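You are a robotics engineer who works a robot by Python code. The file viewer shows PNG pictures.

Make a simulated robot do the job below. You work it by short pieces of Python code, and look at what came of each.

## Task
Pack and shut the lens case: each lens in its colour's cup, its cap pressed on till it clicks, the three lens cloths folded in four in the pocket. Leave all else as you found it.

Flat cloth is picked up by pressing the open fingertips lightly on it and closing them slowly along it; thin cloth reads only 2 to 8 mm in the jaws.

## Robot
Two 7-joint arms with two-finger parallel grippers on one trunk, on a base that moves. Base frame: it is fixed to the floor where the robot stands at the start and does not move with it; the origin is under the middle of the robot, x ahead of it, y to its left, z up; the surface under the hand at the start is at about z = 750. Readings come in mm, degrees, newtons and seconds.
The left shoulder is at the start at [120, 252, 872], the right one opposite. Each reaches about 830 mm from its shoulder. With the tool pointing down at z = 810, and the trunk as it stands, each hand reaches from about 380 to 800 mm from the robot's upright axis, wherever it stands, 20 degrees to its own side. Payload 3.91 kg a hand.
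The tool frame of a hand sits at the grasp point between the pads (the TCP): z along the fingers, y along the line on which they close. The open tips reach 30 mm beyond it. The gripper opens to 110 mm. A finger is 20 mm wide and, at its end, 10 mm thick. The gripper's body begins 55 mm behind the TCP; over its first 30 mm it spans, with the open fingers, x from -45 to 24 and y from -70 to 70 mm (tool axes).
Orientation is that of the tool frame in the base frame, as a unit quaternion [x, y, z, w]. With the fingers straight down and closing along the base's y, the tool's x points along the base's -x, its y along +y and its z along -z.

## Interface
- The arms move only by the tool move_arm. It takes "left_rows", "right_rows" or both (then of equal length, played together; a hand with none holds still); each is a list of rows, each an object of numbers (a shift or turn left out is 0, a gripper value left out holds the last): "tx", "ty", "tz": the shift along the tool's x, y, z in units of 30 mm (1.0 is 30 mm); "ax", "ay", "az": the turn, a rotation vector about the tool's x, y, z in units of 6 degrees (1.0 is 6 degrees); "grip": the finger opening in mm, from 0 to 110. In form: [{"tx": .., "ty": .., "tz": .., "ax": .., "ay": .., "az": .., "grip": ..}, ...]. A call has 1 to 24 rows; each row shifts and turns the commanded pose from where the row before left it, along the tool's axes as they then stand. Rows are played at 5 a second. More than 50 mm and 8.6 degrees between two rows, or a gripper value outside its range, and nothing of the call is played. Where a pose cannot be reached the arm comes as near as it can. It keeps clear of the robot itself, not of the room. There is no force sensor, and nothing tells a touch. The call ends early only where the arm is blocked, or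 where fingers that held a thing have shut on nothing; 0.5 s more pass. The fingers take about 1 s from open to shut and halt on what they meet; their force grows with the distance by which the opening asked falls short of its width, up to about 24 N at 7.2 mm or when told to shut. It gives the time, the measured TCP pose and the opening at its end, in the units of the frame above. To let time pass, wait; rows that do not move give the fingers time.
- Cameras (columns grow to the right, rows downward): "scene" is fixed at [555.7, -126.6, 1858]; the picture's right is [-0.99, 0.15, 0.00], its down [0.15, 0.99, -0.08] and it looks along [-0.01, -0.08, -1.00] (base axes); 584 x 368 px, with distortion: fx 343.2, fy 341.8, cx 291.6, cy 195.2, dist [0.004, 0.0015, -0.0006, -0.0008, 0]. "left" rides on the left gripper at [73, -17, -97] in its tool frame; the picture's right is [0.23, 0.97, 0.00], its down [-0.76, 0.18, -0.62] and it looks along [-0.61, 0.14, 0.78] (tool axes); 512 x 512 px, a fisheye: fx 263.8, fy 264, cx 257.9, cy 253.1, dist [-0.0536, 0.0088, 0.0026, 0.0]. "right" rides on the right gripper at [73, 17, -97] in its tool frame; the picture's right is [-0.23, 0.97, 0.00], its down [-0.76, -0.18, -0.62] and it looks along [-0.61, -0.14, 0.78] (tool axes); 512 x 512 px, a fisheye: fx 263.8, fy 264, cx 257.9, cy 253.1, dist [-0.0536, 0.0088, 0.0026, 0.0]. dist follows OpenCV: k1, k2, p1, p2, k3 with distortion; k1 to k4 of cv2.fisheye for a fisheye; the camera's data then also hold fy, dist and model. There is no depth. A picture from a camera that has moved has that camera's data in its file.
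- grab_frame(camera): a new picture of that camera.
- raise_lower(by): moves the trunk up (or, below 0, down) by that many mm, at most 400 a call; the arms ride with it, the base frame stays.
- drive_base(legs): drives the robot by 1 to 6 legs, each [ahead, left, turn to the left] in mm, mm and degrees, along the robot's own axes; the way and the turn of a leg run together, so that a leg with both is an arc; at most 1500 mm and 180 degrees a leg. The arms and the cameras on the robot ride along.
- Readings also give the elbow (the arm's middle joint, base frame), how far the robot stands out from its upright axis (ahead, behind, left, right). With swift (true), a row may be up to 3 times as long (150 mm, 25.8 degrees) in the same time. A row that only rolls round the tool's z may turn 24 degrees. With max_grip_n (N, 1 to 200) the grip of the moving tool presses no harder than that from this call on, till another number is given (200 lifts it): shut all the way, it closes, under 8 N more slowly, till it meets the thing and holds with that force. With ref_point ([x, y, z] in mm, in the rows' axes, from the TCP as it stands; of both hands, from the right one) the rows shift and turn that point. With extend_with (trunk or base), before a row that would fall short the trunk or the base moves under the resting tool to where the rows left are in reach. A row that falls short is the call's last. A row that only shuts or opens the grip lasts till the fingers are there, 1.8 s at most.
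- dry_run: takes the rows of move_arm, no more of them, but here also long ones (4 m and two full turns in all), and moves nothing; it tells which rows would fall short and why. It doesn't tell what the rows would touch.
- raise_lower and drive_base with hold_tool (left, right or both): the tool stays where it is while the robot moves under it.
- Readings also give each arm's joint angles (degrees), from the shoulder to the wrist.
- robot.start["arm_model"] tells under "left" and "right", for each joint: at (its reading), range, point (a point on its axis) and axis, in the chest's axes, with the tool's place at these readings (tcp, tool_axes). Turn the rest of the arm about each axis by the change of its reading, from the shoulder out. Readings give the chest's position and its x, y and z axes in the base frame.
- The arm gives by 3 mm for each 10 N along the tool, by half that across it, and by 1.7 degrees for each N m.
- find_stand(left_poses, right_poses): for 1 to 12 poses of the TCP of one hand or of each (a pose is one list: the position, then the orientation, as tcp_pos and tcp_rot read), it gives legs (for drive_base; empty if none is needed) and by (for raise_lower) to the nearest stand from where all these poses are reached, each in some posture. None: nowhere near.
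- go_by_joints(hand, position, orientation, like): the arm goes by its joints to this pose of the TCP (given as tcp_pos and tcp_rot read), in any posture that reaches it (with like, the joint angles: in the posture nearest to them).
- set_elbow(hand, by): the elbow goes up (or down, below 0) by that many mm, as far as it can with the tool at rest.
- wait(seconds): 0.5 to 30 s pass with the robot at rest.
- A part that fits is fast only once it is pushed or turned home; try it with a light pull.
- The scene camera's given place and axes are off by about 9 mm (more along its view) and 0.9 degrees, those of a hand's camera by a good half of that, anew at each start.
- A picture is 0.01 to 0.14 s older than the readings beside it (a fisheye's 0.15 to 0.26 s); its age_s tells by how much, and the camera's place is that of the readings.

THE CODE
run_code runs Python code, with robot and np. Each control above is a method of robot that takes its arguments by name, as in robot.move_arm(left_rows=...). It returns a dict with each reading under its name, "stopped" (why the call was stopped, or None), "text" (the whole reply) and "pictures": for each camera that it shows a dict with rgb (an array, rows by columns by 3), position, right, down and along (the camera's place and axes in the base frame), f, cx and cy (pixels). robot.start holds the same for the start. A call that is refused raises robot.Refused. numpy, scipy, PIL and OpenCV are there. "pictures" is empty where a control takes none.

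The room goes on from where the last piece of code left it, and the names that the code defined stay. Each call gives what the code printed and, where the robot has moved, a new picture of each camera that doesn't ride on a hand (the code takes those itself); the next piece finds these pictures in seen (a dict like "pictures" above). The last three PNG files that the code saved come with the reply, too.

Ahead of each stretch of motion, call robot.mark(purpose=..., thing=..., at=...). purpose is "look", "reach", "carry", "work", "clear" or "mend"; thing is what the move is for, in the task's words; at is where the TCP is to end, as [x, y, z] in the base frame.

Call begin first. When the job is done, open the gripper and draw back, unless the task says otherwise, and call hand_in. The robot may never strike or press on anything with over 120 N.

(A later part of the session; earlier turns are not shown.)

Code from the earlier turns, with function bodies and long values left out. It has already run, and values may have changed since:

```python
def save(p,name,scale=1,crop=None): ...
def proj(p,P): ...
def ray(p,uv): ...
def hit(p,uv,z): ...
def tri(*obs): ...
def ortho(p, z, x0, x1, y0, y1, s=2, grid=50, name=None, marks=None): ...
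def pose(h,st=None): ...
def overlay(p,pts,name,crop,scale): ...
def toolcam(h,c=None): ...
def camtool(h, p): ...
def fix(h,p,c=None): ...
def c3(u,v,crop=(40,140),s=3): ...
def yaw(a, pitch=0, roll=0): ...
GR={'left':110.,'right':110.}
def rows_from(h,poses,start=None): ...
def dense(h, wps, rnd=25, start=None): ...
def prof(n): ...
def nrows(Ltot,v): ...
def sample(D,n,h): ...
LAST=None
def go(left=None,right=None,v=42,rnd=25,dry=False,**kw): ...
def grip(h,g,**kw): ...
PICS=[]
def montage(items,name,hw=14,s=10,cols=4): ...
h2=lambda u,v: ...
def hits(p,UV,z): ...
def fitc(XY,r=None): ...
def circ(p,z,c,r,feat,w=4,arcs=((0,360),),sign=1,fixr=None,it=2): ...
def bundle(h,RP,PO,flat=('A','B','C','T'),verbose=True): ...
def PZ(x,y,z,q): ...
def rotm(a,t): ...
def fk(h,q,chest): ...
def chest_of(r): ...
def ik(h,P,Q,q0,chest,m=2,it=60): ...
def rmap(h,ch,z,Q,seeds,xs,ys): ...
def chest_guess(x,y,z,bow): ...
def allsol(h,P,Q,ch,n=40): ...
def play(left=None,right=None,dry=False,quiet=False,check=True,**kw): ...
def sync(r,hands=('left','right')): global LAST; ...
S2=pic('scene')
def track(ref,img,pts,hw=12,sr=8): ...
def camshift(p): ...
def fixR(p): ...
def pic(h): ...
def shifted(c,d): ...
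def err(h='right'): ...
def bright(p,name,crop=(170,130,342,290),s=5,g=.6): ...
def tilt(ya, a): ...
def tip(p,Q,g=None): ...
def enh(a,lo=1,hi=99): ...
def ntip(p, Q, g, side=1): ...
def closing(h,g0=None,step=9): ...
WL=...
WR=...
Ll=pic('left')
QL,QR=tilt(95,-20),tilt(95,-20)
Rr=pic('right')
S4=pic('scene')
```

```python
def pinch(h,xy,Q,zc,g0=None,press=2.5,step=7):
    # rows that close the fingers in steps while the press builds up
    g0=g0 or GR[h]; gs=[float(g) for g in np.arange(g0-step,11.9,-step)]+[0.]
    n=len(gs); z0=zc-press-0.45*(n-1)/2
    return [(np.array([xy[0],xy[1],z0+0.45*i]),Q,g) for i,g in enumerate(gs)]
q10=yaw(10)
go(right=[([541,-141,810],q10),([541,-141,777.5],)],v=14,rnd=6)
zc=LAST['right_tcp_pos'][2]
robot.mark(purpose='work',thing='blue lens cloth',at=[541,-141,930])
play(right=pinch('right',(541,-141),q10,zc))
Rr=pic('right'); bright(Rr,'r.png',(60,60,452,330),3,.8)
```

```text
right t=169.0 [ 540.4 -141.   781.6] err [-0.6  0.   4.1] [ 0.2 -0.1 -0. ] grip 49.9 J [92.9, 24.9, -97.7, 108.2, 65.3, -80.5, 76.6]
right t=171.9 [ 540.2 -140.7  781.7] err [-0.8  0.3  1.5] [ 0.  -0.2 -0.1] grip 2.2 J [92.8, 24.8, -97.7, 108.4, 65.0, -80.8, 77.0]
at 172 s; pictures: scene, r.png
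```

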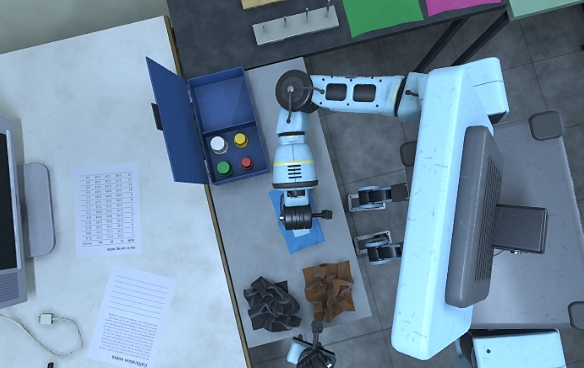

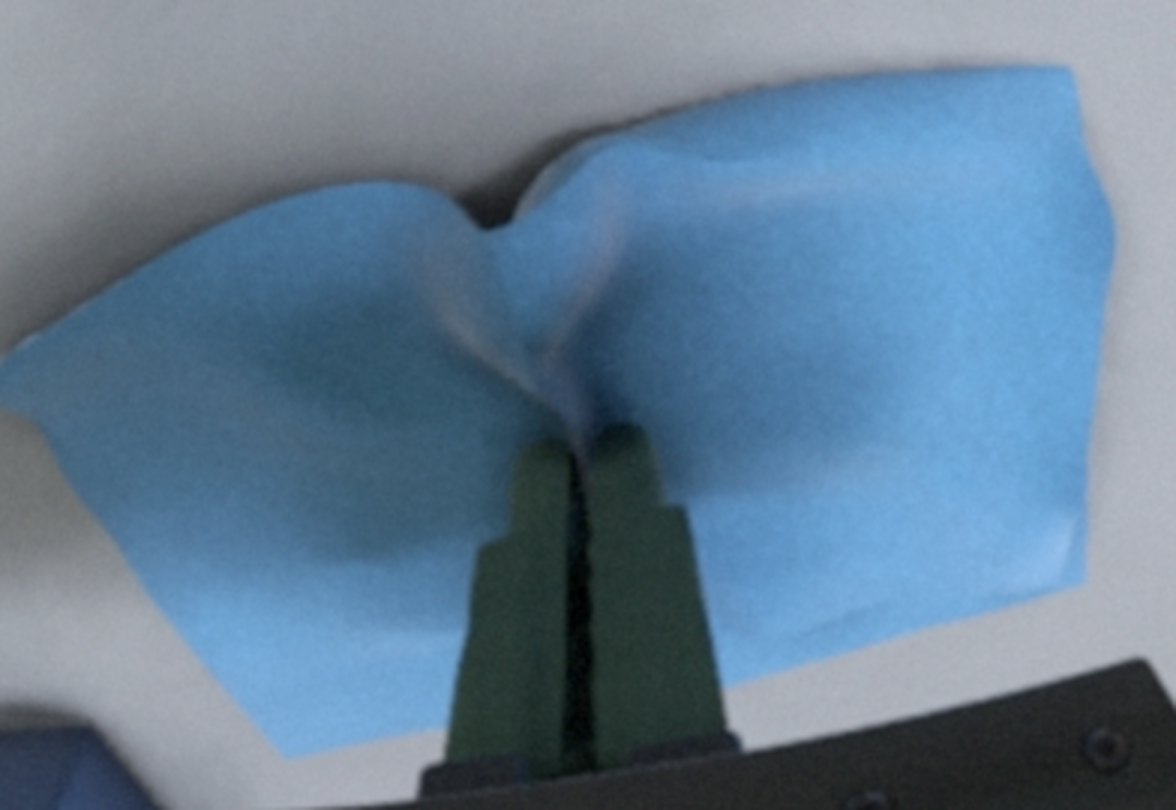

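```python
go(right=[([541,-141,925],)],v=18)
Rr=pic('right'); save(Rr,'r.png',2); Ll=pic('left'); save(Ll,'l.png',2); S4=pic('scene'); ortho(S4,800,420,700,-320,60,3,grid=20,name='s.png');
```

```text
right t=174.4 [ 540.9 -141.3  925.6] err [-0.1 -0.3  0.6] [-0.2 -0.2 -0.1] grip 2.2 J [106.1, 26.3, -87.6, 117.5, 82.0, -92.5, 81.0]
at 175 s; pictures: scene, r.png, l.png, s.png
```

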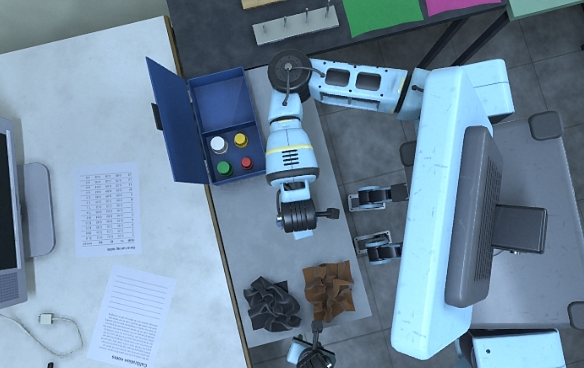

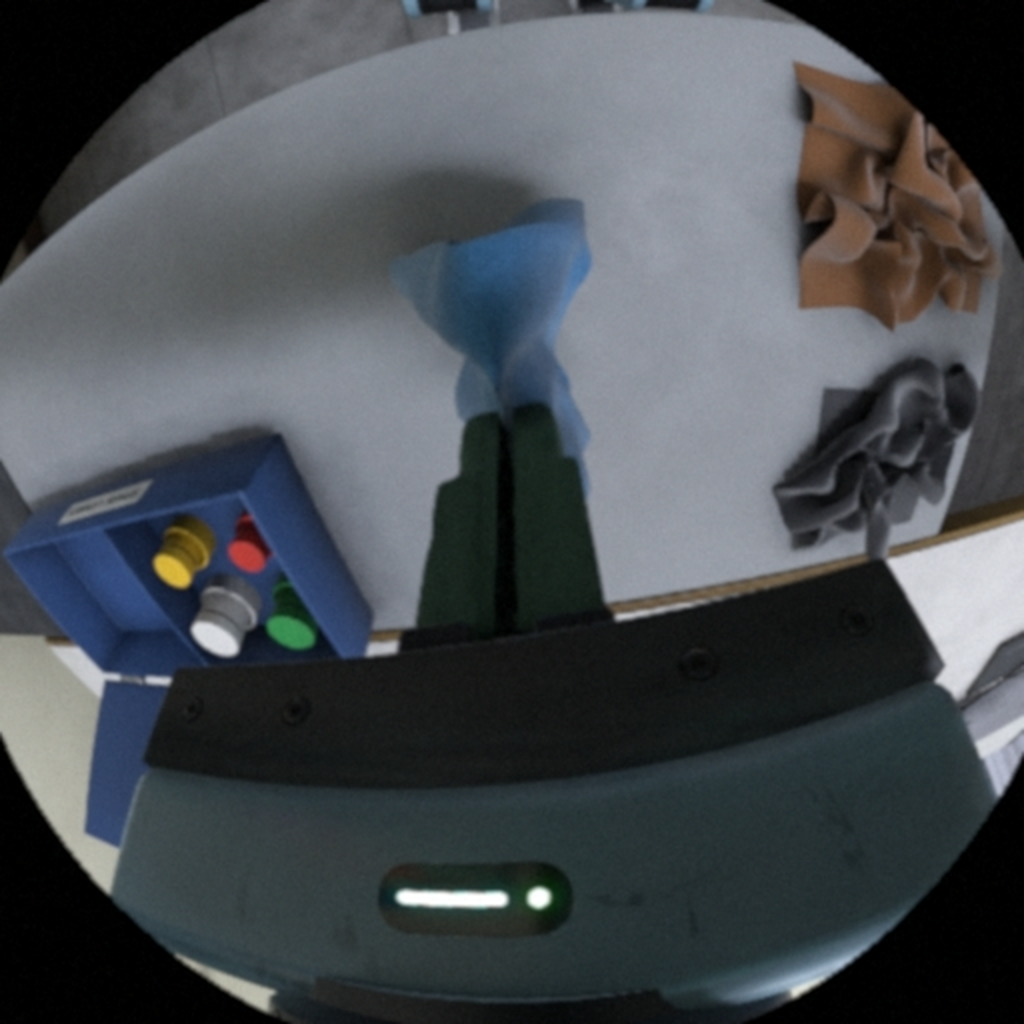

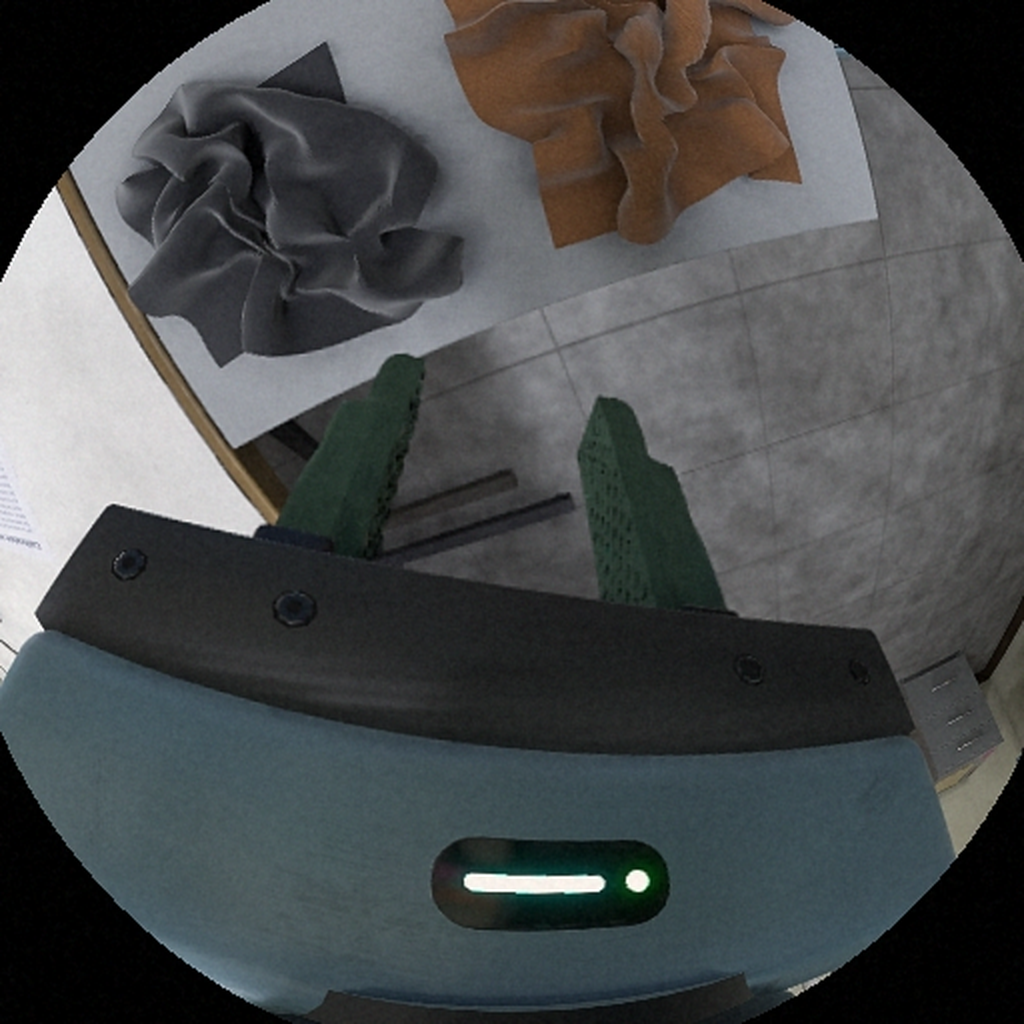

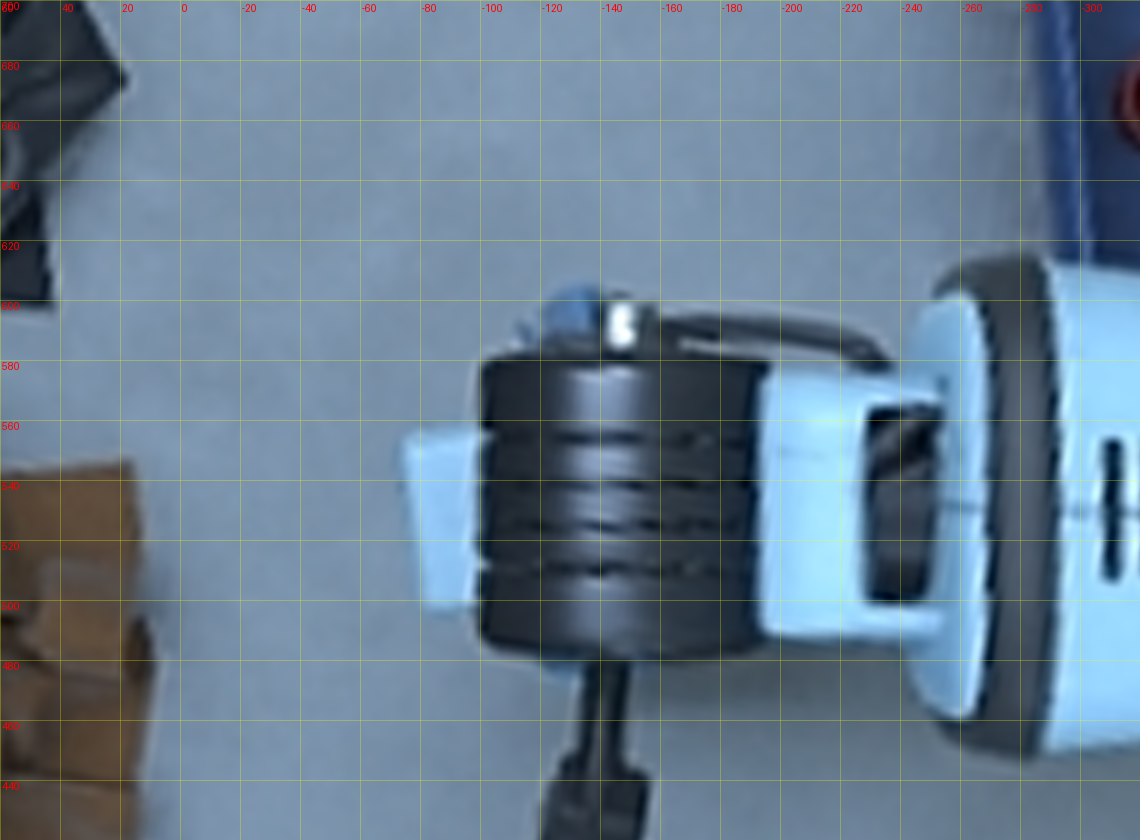

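```python
for i,(h,p,l) in enumerate(PICS):
    if h=='right' and 55<l['t']<56.5: Py=fixR(p)
    if h=='right' and 33<l['t']<34: Pg=fixR(p)
print('top corners',[hit(Py,h2(*uv),815).round() for uv in((17,453),(876,159))])
print('tri near-right top',tri((Py,h2(17,453)),(Rr,h2(6,551))), 'near-left top',tri((Py,h2(876,159)),(Rr,h2(243,496))))
print('divider near top',tri((Py,h2(320,277)),(Pg,h2(107,191))),'divider far top',tri((Py,h2(490,641)),(Pg,h2(287,547))))
print('floor far right',hit(Py,h2(241,616),752).round(),hit(Pg,h2(122,545),752).round(),'far right top',hit(Pg,h2(84,611),815).round(),'far left top',hit(Pg,h2(692,486),815).round())
ortho(Py,752,600,860,-680,-420,4,grid=20,name='r.png'); ortho(S2,752,590,860,-700,-260,2.5,grid=20,name='s.png');
```

```text
top corners [array([ 651., -628.,  815.]), array([ 606., -301.,  815.])]
tri near-right top (array([ 653. , -628.5,  812.3]), [array([ 2.2, -0.3]), array([-1. ,  0.2])]) near-left top (array([ 609.4, -297.2,  812.4]), [array([2.9, 5.3]), array([-1.6, -2.6])])
divider near top (array([ 634.7, -462. ,  796.9]), [array([-0.8,  1.5]), array([ 0.6, -1.3])]) divider far top (array([ 799.3, -438.8,  801. ]), [array([-0.4,  1. ]), array([ 0.5, -1.1])])
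floor far right [ 827. -611.  752.] [ 825. -614.  752.] far right top [ 823. -606.  815.] far left top [ 782. -278.  815.]
at 175 s; pictures: r.png, s.png
```

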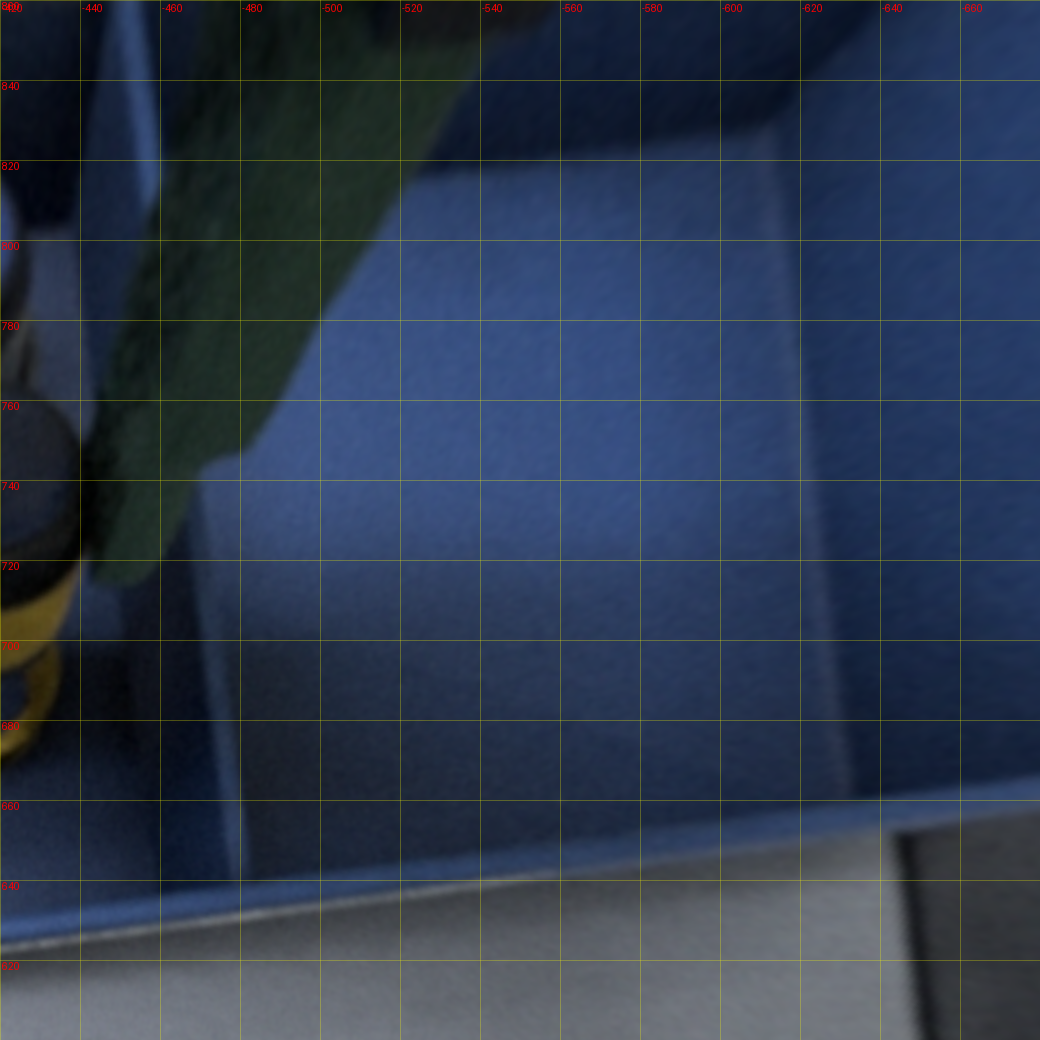

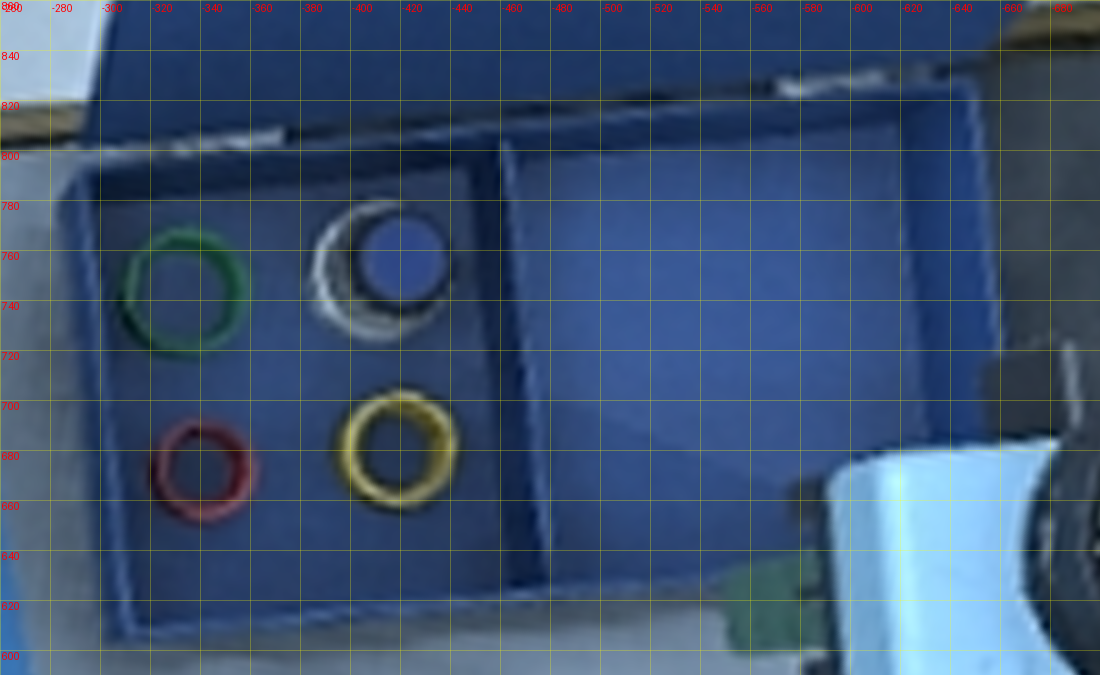

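```python
PY=7.0
U=np.array([np.cos(np.radians(PY)),np.sin(np.radians(PY)),0]); V=np.array([-U[1],U[0],0]); C0=np.array([730,-536,0.])
def pk(u,v,z): return C0+u*U+v*V+[0,0,z]
robot.mark(purpose='carry',thing='blue lens cloth',at=[725,-490,790])
go(right=[([580,-220,962],),tip(pk(0,-40,935),yaw(PY)),tip(pk(0,-58,885),yaw(PY))],v=34,rnd=30)
Rr=pic('right'); save(Rr,'l.png',2)
go(right=[tip(pk(0,-58,858),yaw(PY)),tip(pk(0,-25,826),tilt(PY,-6)),tip(pk(0,15,786),tilt(PY,-13)),tip(pk(0,42,763),tilt(PY,-18))],v=15,rnd=8)
Rr=pic('right'); bright(Rr,'r.png',(40,60,452,340),3,.7); S4=pic('scene'); ortho(S4,756,610,840,-660,-420,4,grid=20,name='s.png');
```

```text
right t=179.4 [ 736.8 -593.3  917. ] err [-0.3  0.3  2. ] [-0.1  0.2 -0.1] grip 2.2 J [106.4, 52.9, -82.7, 55.3, 85.4, -87.5, -4.7]
right t=182.9 [ 723.7 -485.1  792.7] err [-0.1  0.   1.2] [ 0.   0.2 -0.1] grip 2.2 J [97.0, 45.3, -92.5, 73.0, 65.1, -79.3, 26.6]
at 183 s; pictures: scene, l.png, r.png, s.png
```

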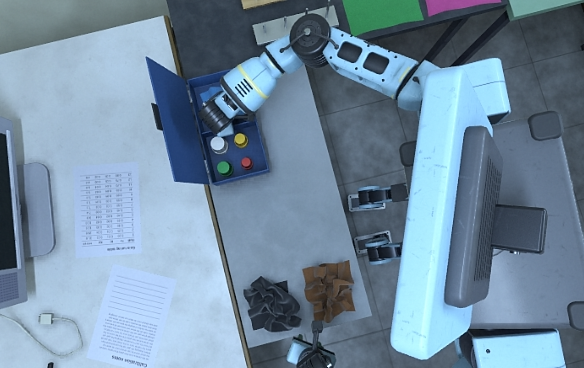

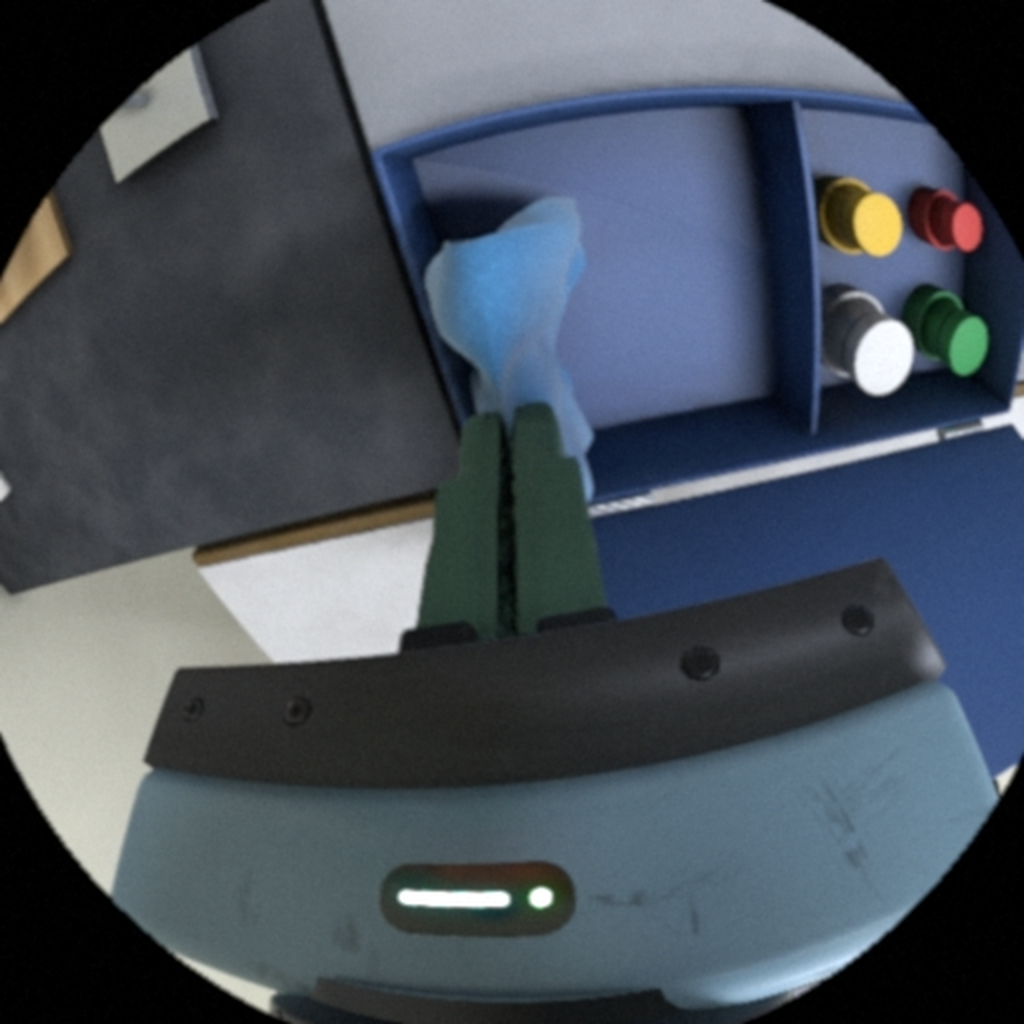

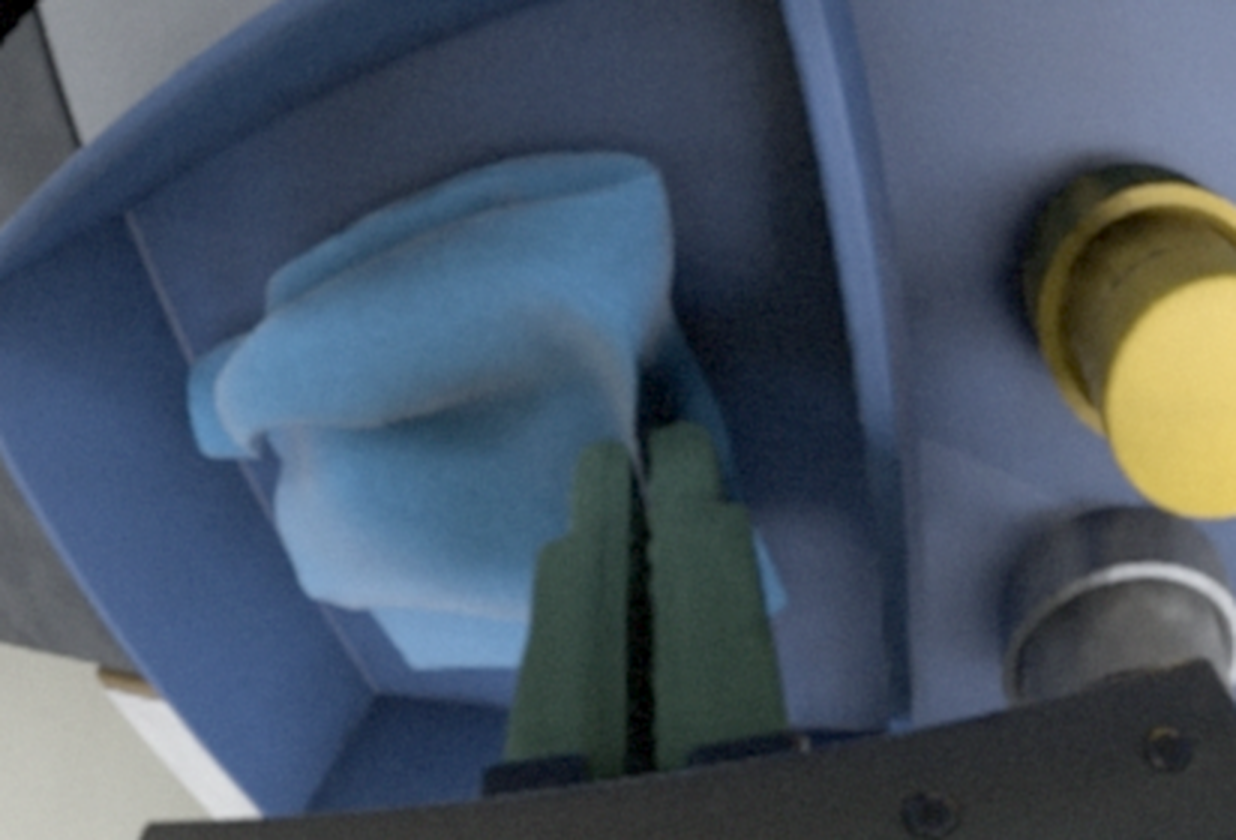

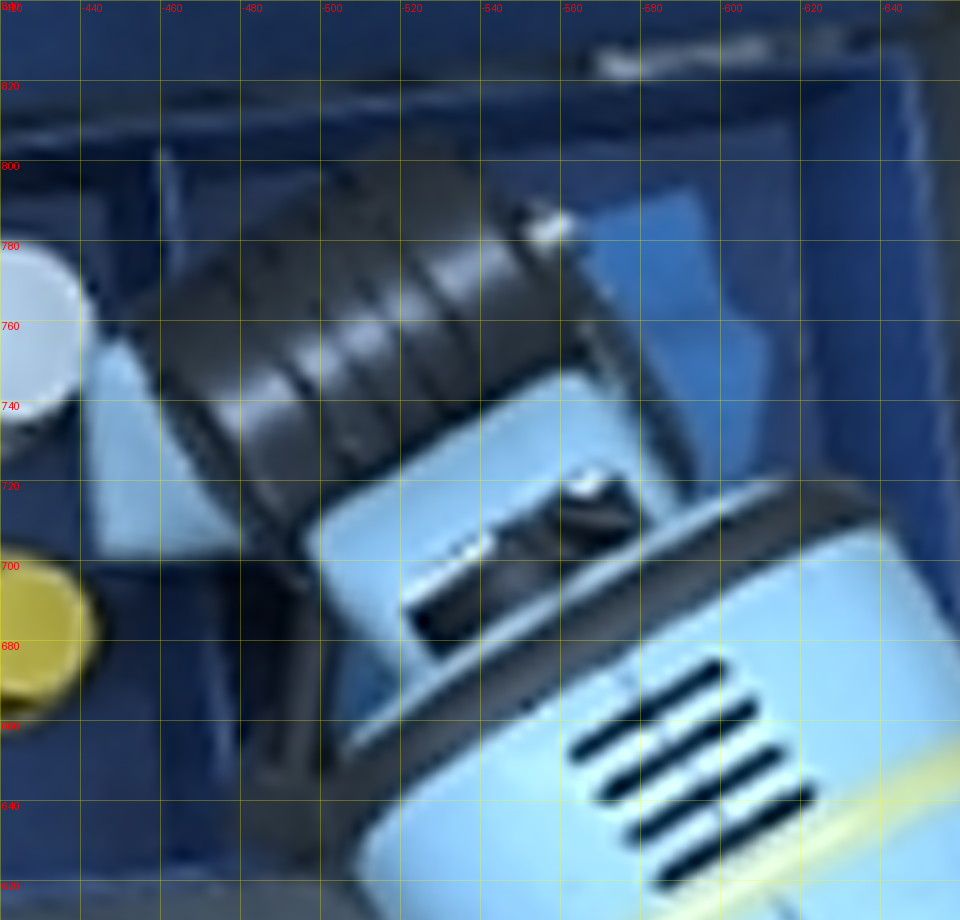

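```python
robot.mark(purpose='clear',thing='blue lens cloth',at=[720,-520,900])
QR=tilt(PY,-18)
play(right=[tip(pk(0,40,765),QR,24),tip(pk(0,42,770),QR,None),tip(pk(0,46,782),QR,None),tip(pk(0,46,802),tilt(PY,-13),None),tip(pk(-4,36,830),tilt(PY,-7),70),tip(pk(-6,22,850),tilt(PY,-2),None),tip(pk(-6,12,858),tilt(PY,0),None)])
Rr=pic('right'); bright(Rr,'r.png',(100,50,420,300),4,.7); ortho(Rr,758,620,840,-650,-420,4,grid=20,name='s.png');
```

```text
right t=184.9 [ 722.6 -525.2  889.3] err [ 0.  -0.4  1.3] [ 0.1  0.  -0.1] grip 69.5 J [102.8, 54.3, -83.5, 70.3, 84.6, -84.4, 8.9]
at 185 s; pictures: scene, r.png, s.png
```

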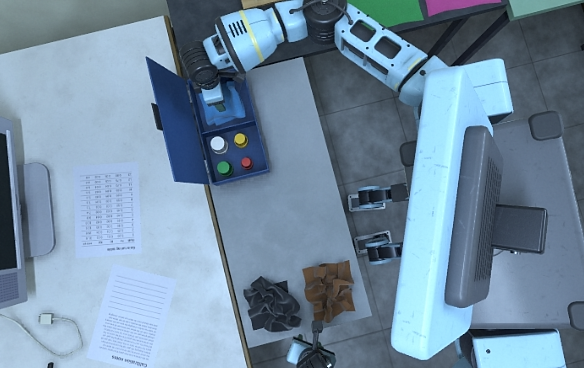

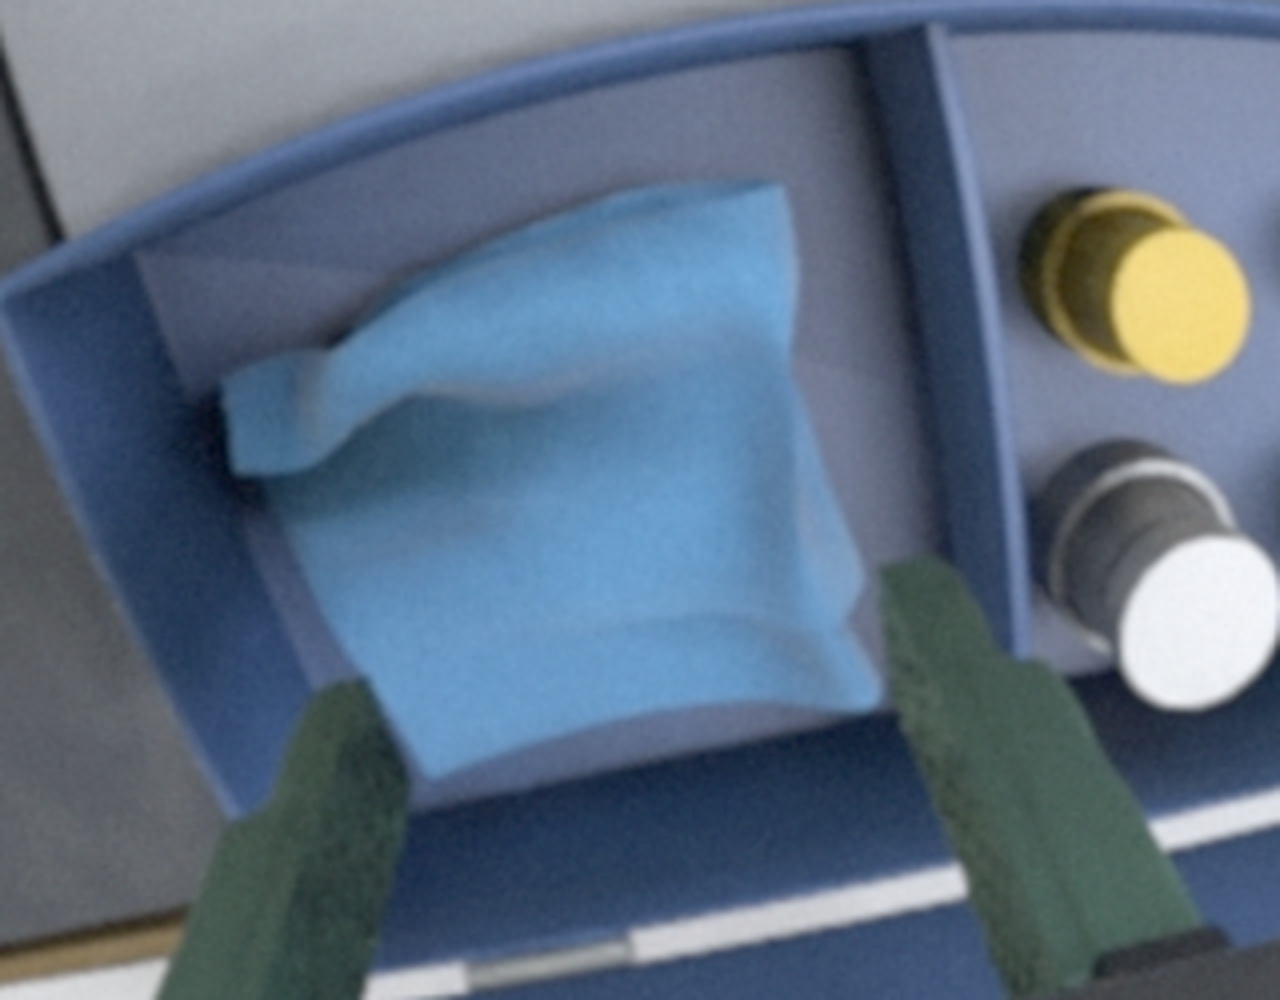

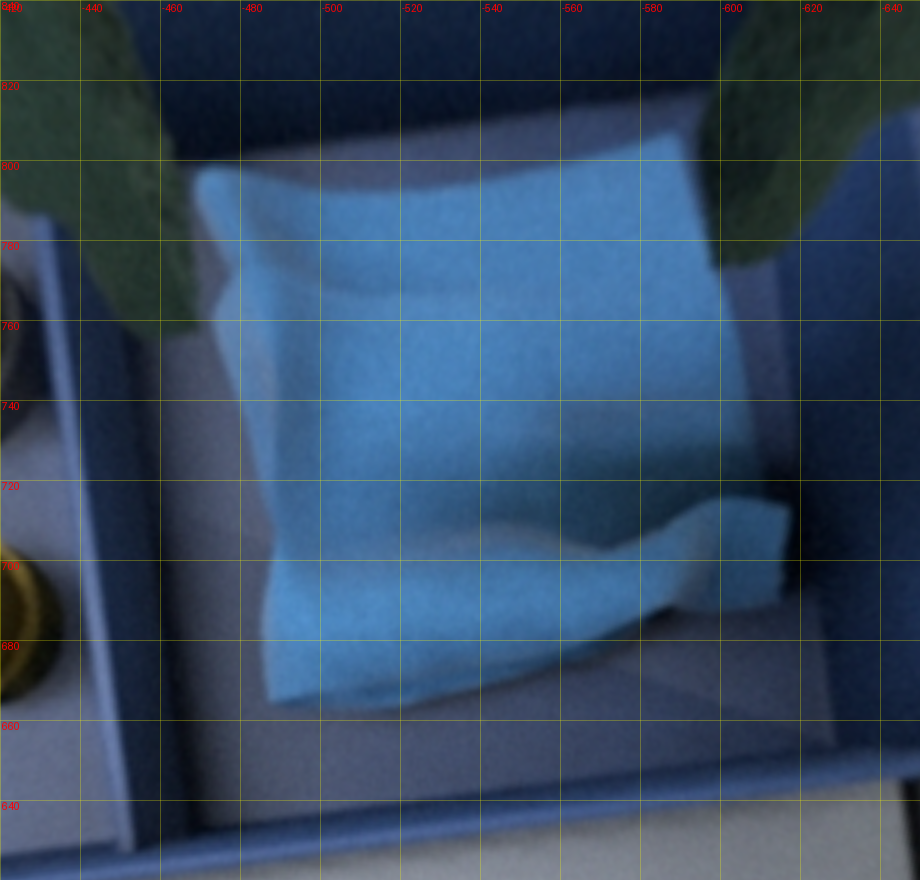

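```python
robot.mark(purpose='work',thing='blue lens cloth',at=[668,-560,791])
q7=yaw(PY)
go(right=[tip(pk(8,-17,800),q7),tip(pk(6,-17,762),q7),tip(pk(-62,-19,761),q7),tip(pk(-62,-17,790),q7),tip(pk(-35,0,860),q7)],v=18,rnd=6)
Rr=pic('right'); bright(Rr,'r.png',(100,50,420,330),4,.7); ortho(Rr,758,620,840,-650,-420,4,grid=20,name='s.png');
```

```text
right t=188.7 [ 694.4 -540.5  890.8] err [-0.9 -0.2  0.8] [ 0.1  0.1 -0.1] grip 69.5 J [101.8, 60.2, -82.8, 77.4, 84.6, -84.4, 10.2]
at 189 s; pictures: scene, r.png, s.png
```

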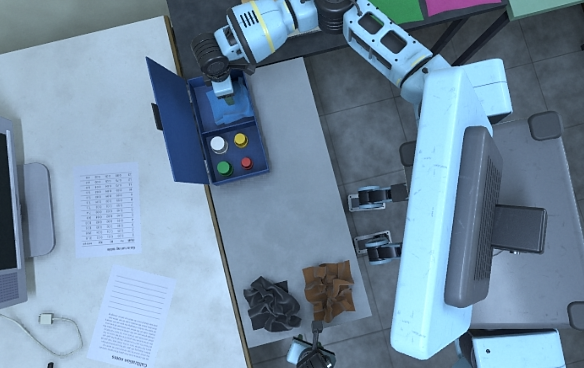

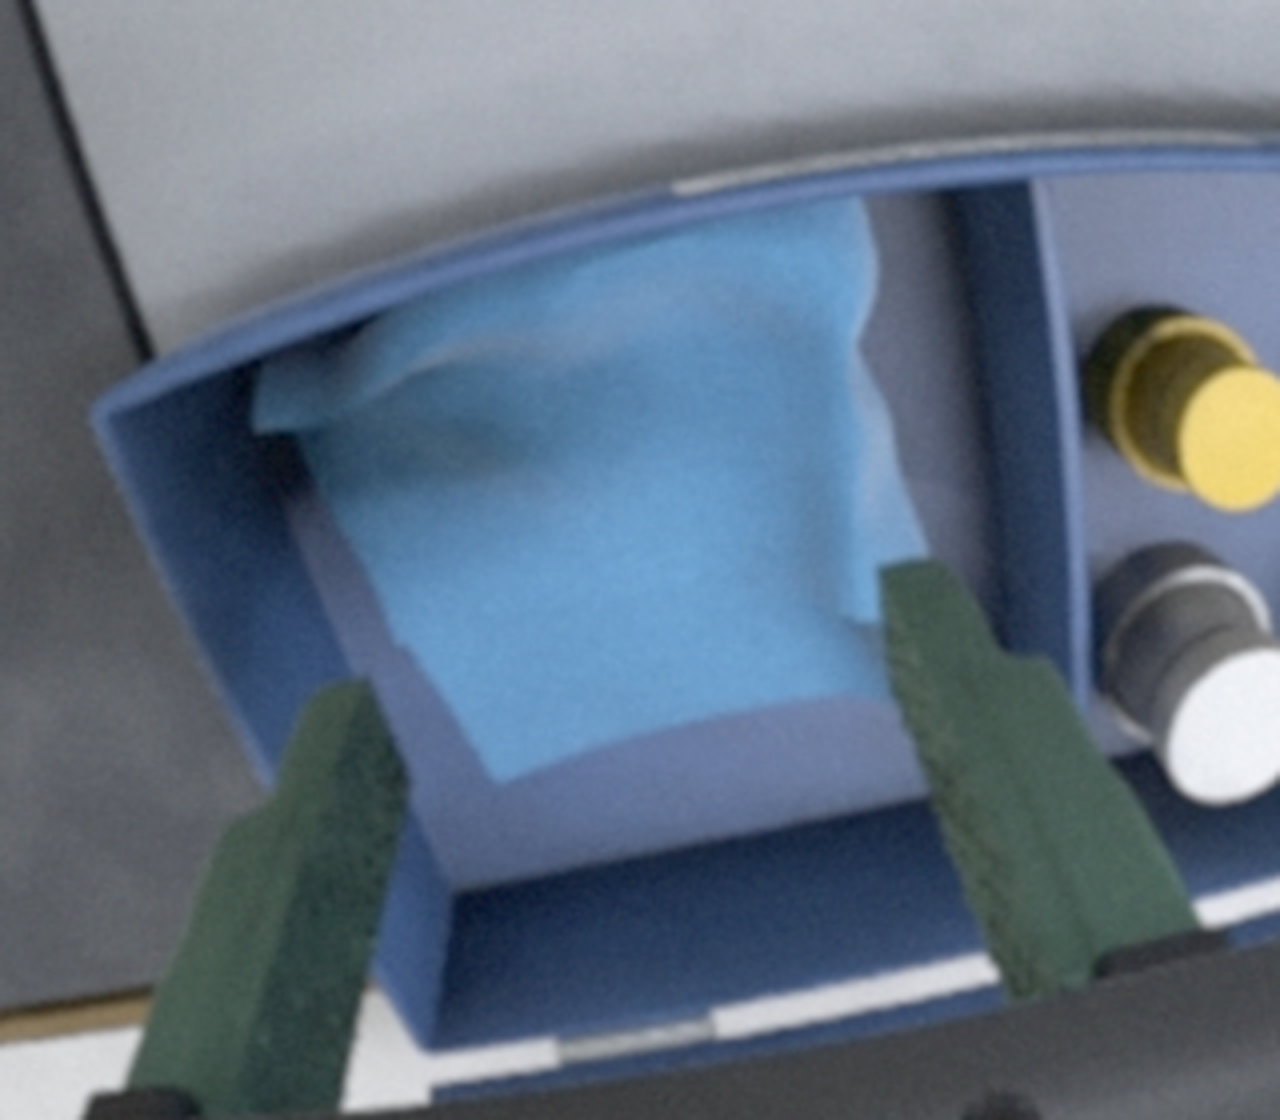

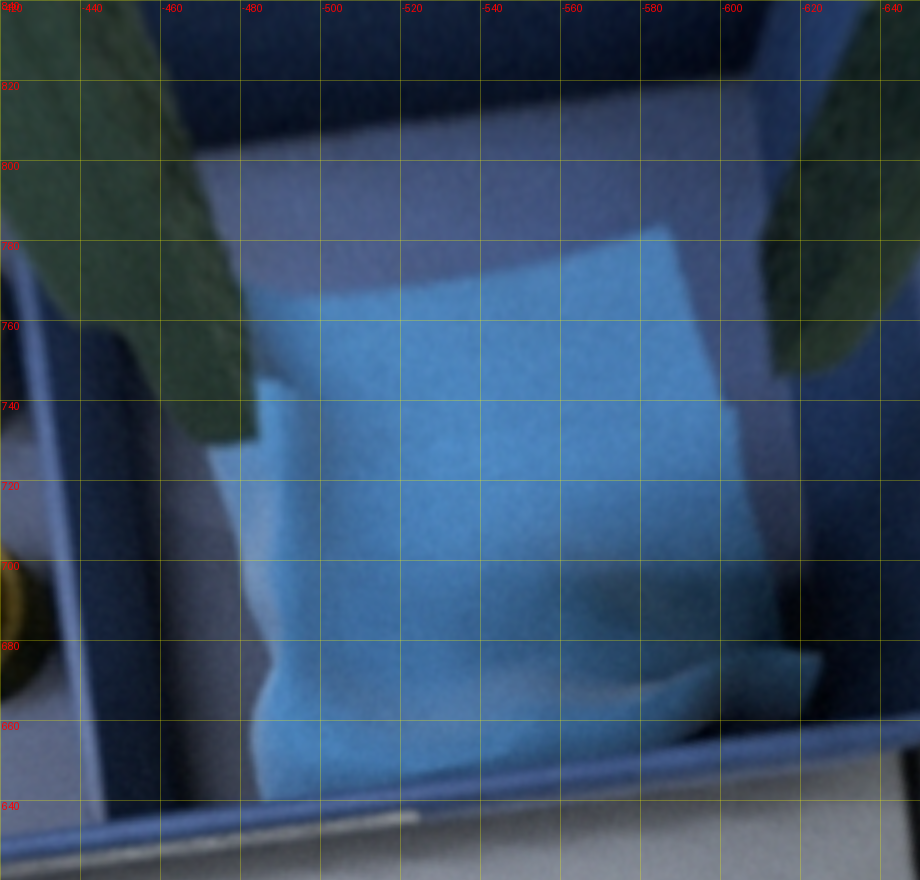

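```python
ch=chest_of(LAST); q0=np.array(LAST['left_joint angles'])
tgt=np.array([507,168,850.])
for seed in ([105,55,-95,125,80,-80,-25],):
    s,e=ik('left',tgt,yaw(-87),seed,ch,m=4); print(s.round(),e)
    for t in np.linspace(0,1,9):
        f=fk('left',q0+(s-q0)*t,ch); print(f[0].round(),f[1][:,2].round(2))
for P,ya in(([440,-50,780],-87),([680,-40,780],-87),([560,-40,1000],-87),([600,-140,780],-175),([600,-140,900],-175),([600,0,780],-175),([710,170,780],-87)):
    print(P,ya,ik('left',np.array(P,float),yaw(ya),[105,30,-95,100,80,-80,0 if ya>-100 else -90],ch,m=4))
Ll=pic('left'); ortho(Ll,750,370,780,-20,240,3,grid=20,name='l.png');
```

```text
[102.  59. -99. 131.  71. -80. -13.] 0.04284535585841834
[559. 200. 900.] [ 0. -0. -1.]
[525. 108. 917.] [-0.15 -0.46 -0.87]
[517.  38. 968.] [-0.16 -0.81 -0.57]
[ 546.    4. 1020.] [ 0.02 -0.96 -0.26]
[ 597.    5. 1038.] [ 0.33 -0.93 -0.13]
[ 641.   34. 1009.] [ 0.59 -0.76 -0.25]
[645.  76. 946.] [ 0.65 -0.52 -0.56]
[596. 123. 881.] [ 0.43 -0.25 -0.87]
[507. 168. 850.] [-0. -0. -1.]
[440, -50, 780] -87 (array([  94.72754274,   16.55493004, -107.16589669,  119.72550468,
         61.34906949,  -80.94939749,   21.49157518]), np.float64(0.016257434468719446))
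[680, -40, 780] -87 (array([ 98.9690653 ,  11.16184427, -98.44748722,  72.4055186 ,
        77.98305297, -74.48653755, -22.92960826]), np.float64(0.006900534468909872))
[560, -40, 1000] -87 (array([117.6943659 ,  20.74971477, -86.64470688, 110.23627353,
        93.78801658, -93.1631936 ,   2.6687936 ]), np.float64(0.06673072089626951))
[600, -140, 780] -175 (array([  97.39479195,    0.20987541, -100.06539408,   77.33182165,
         74.53767217,  -76.69226362,  -94.48562137]), np.float64(0.029490363374628892))
[600, -140, 900] -175 (array([108.39310368,   2.53803043, -93.15625709,  86.10754254,
        83.56895373, -86.12457645, -91.02267701]), np.float64(0.007616916639959597))
[600, 0, 780] -175 (array([  98.55048832,   23.35566387, -101.08666327,   97.19310133,
         72.14950453,  -74.92474555,  -97.28225579]), np.float64(0.15868475776640306))
[710, 170, 780] -87 (array([ 99.73520841,  36.22818306, -97.96744838,  77.83853639,
        81.00256641, -70.91158684, -42.99435315]), np.float64(0.017842643907818166))
at 189 s; pictures: l.png
```

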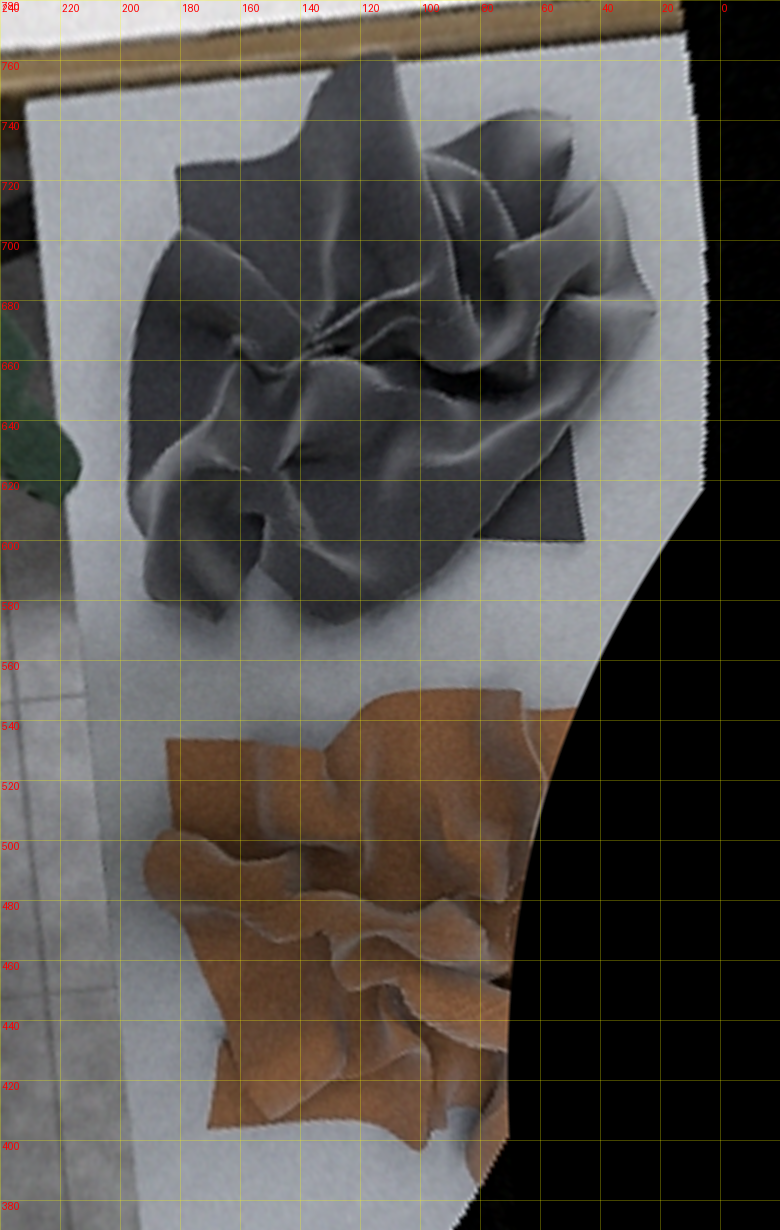

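```python
robot.mark(purpose='reach',thing='brown lens cloth',at=[532,50,778])
go(right=[([610,-300,900],None,38),([535,20,860],),([532,50,825],yaw(3))],left=[([535,270,870],yaw(3),38)],v=44)
Rr=pic('right'); save(Rr,'r.png',2); ortho(Rr,750,440,600,-20,200,5,grid=20,name='s.png');
```

```text
left t=192.5 [534.4 270.  870.3] err [-0.6  0.   0.3] [ 0.3 -0.1  0.3] grip 38.5 J [99.6, 73.7, -90.7, 124.3, -102.7, 79.9, -124.9]
right t=192.5 [531.4  50.8 826.8] err [-0.6  0.8  1.8] [-0.3 -0.  -0.3] grip 37.4 J [94.3, -7.2, -92.4, 83.6, 69.4, -88.4, 88.8]
at 193 s; pictures: scene, r.png, s.png
```

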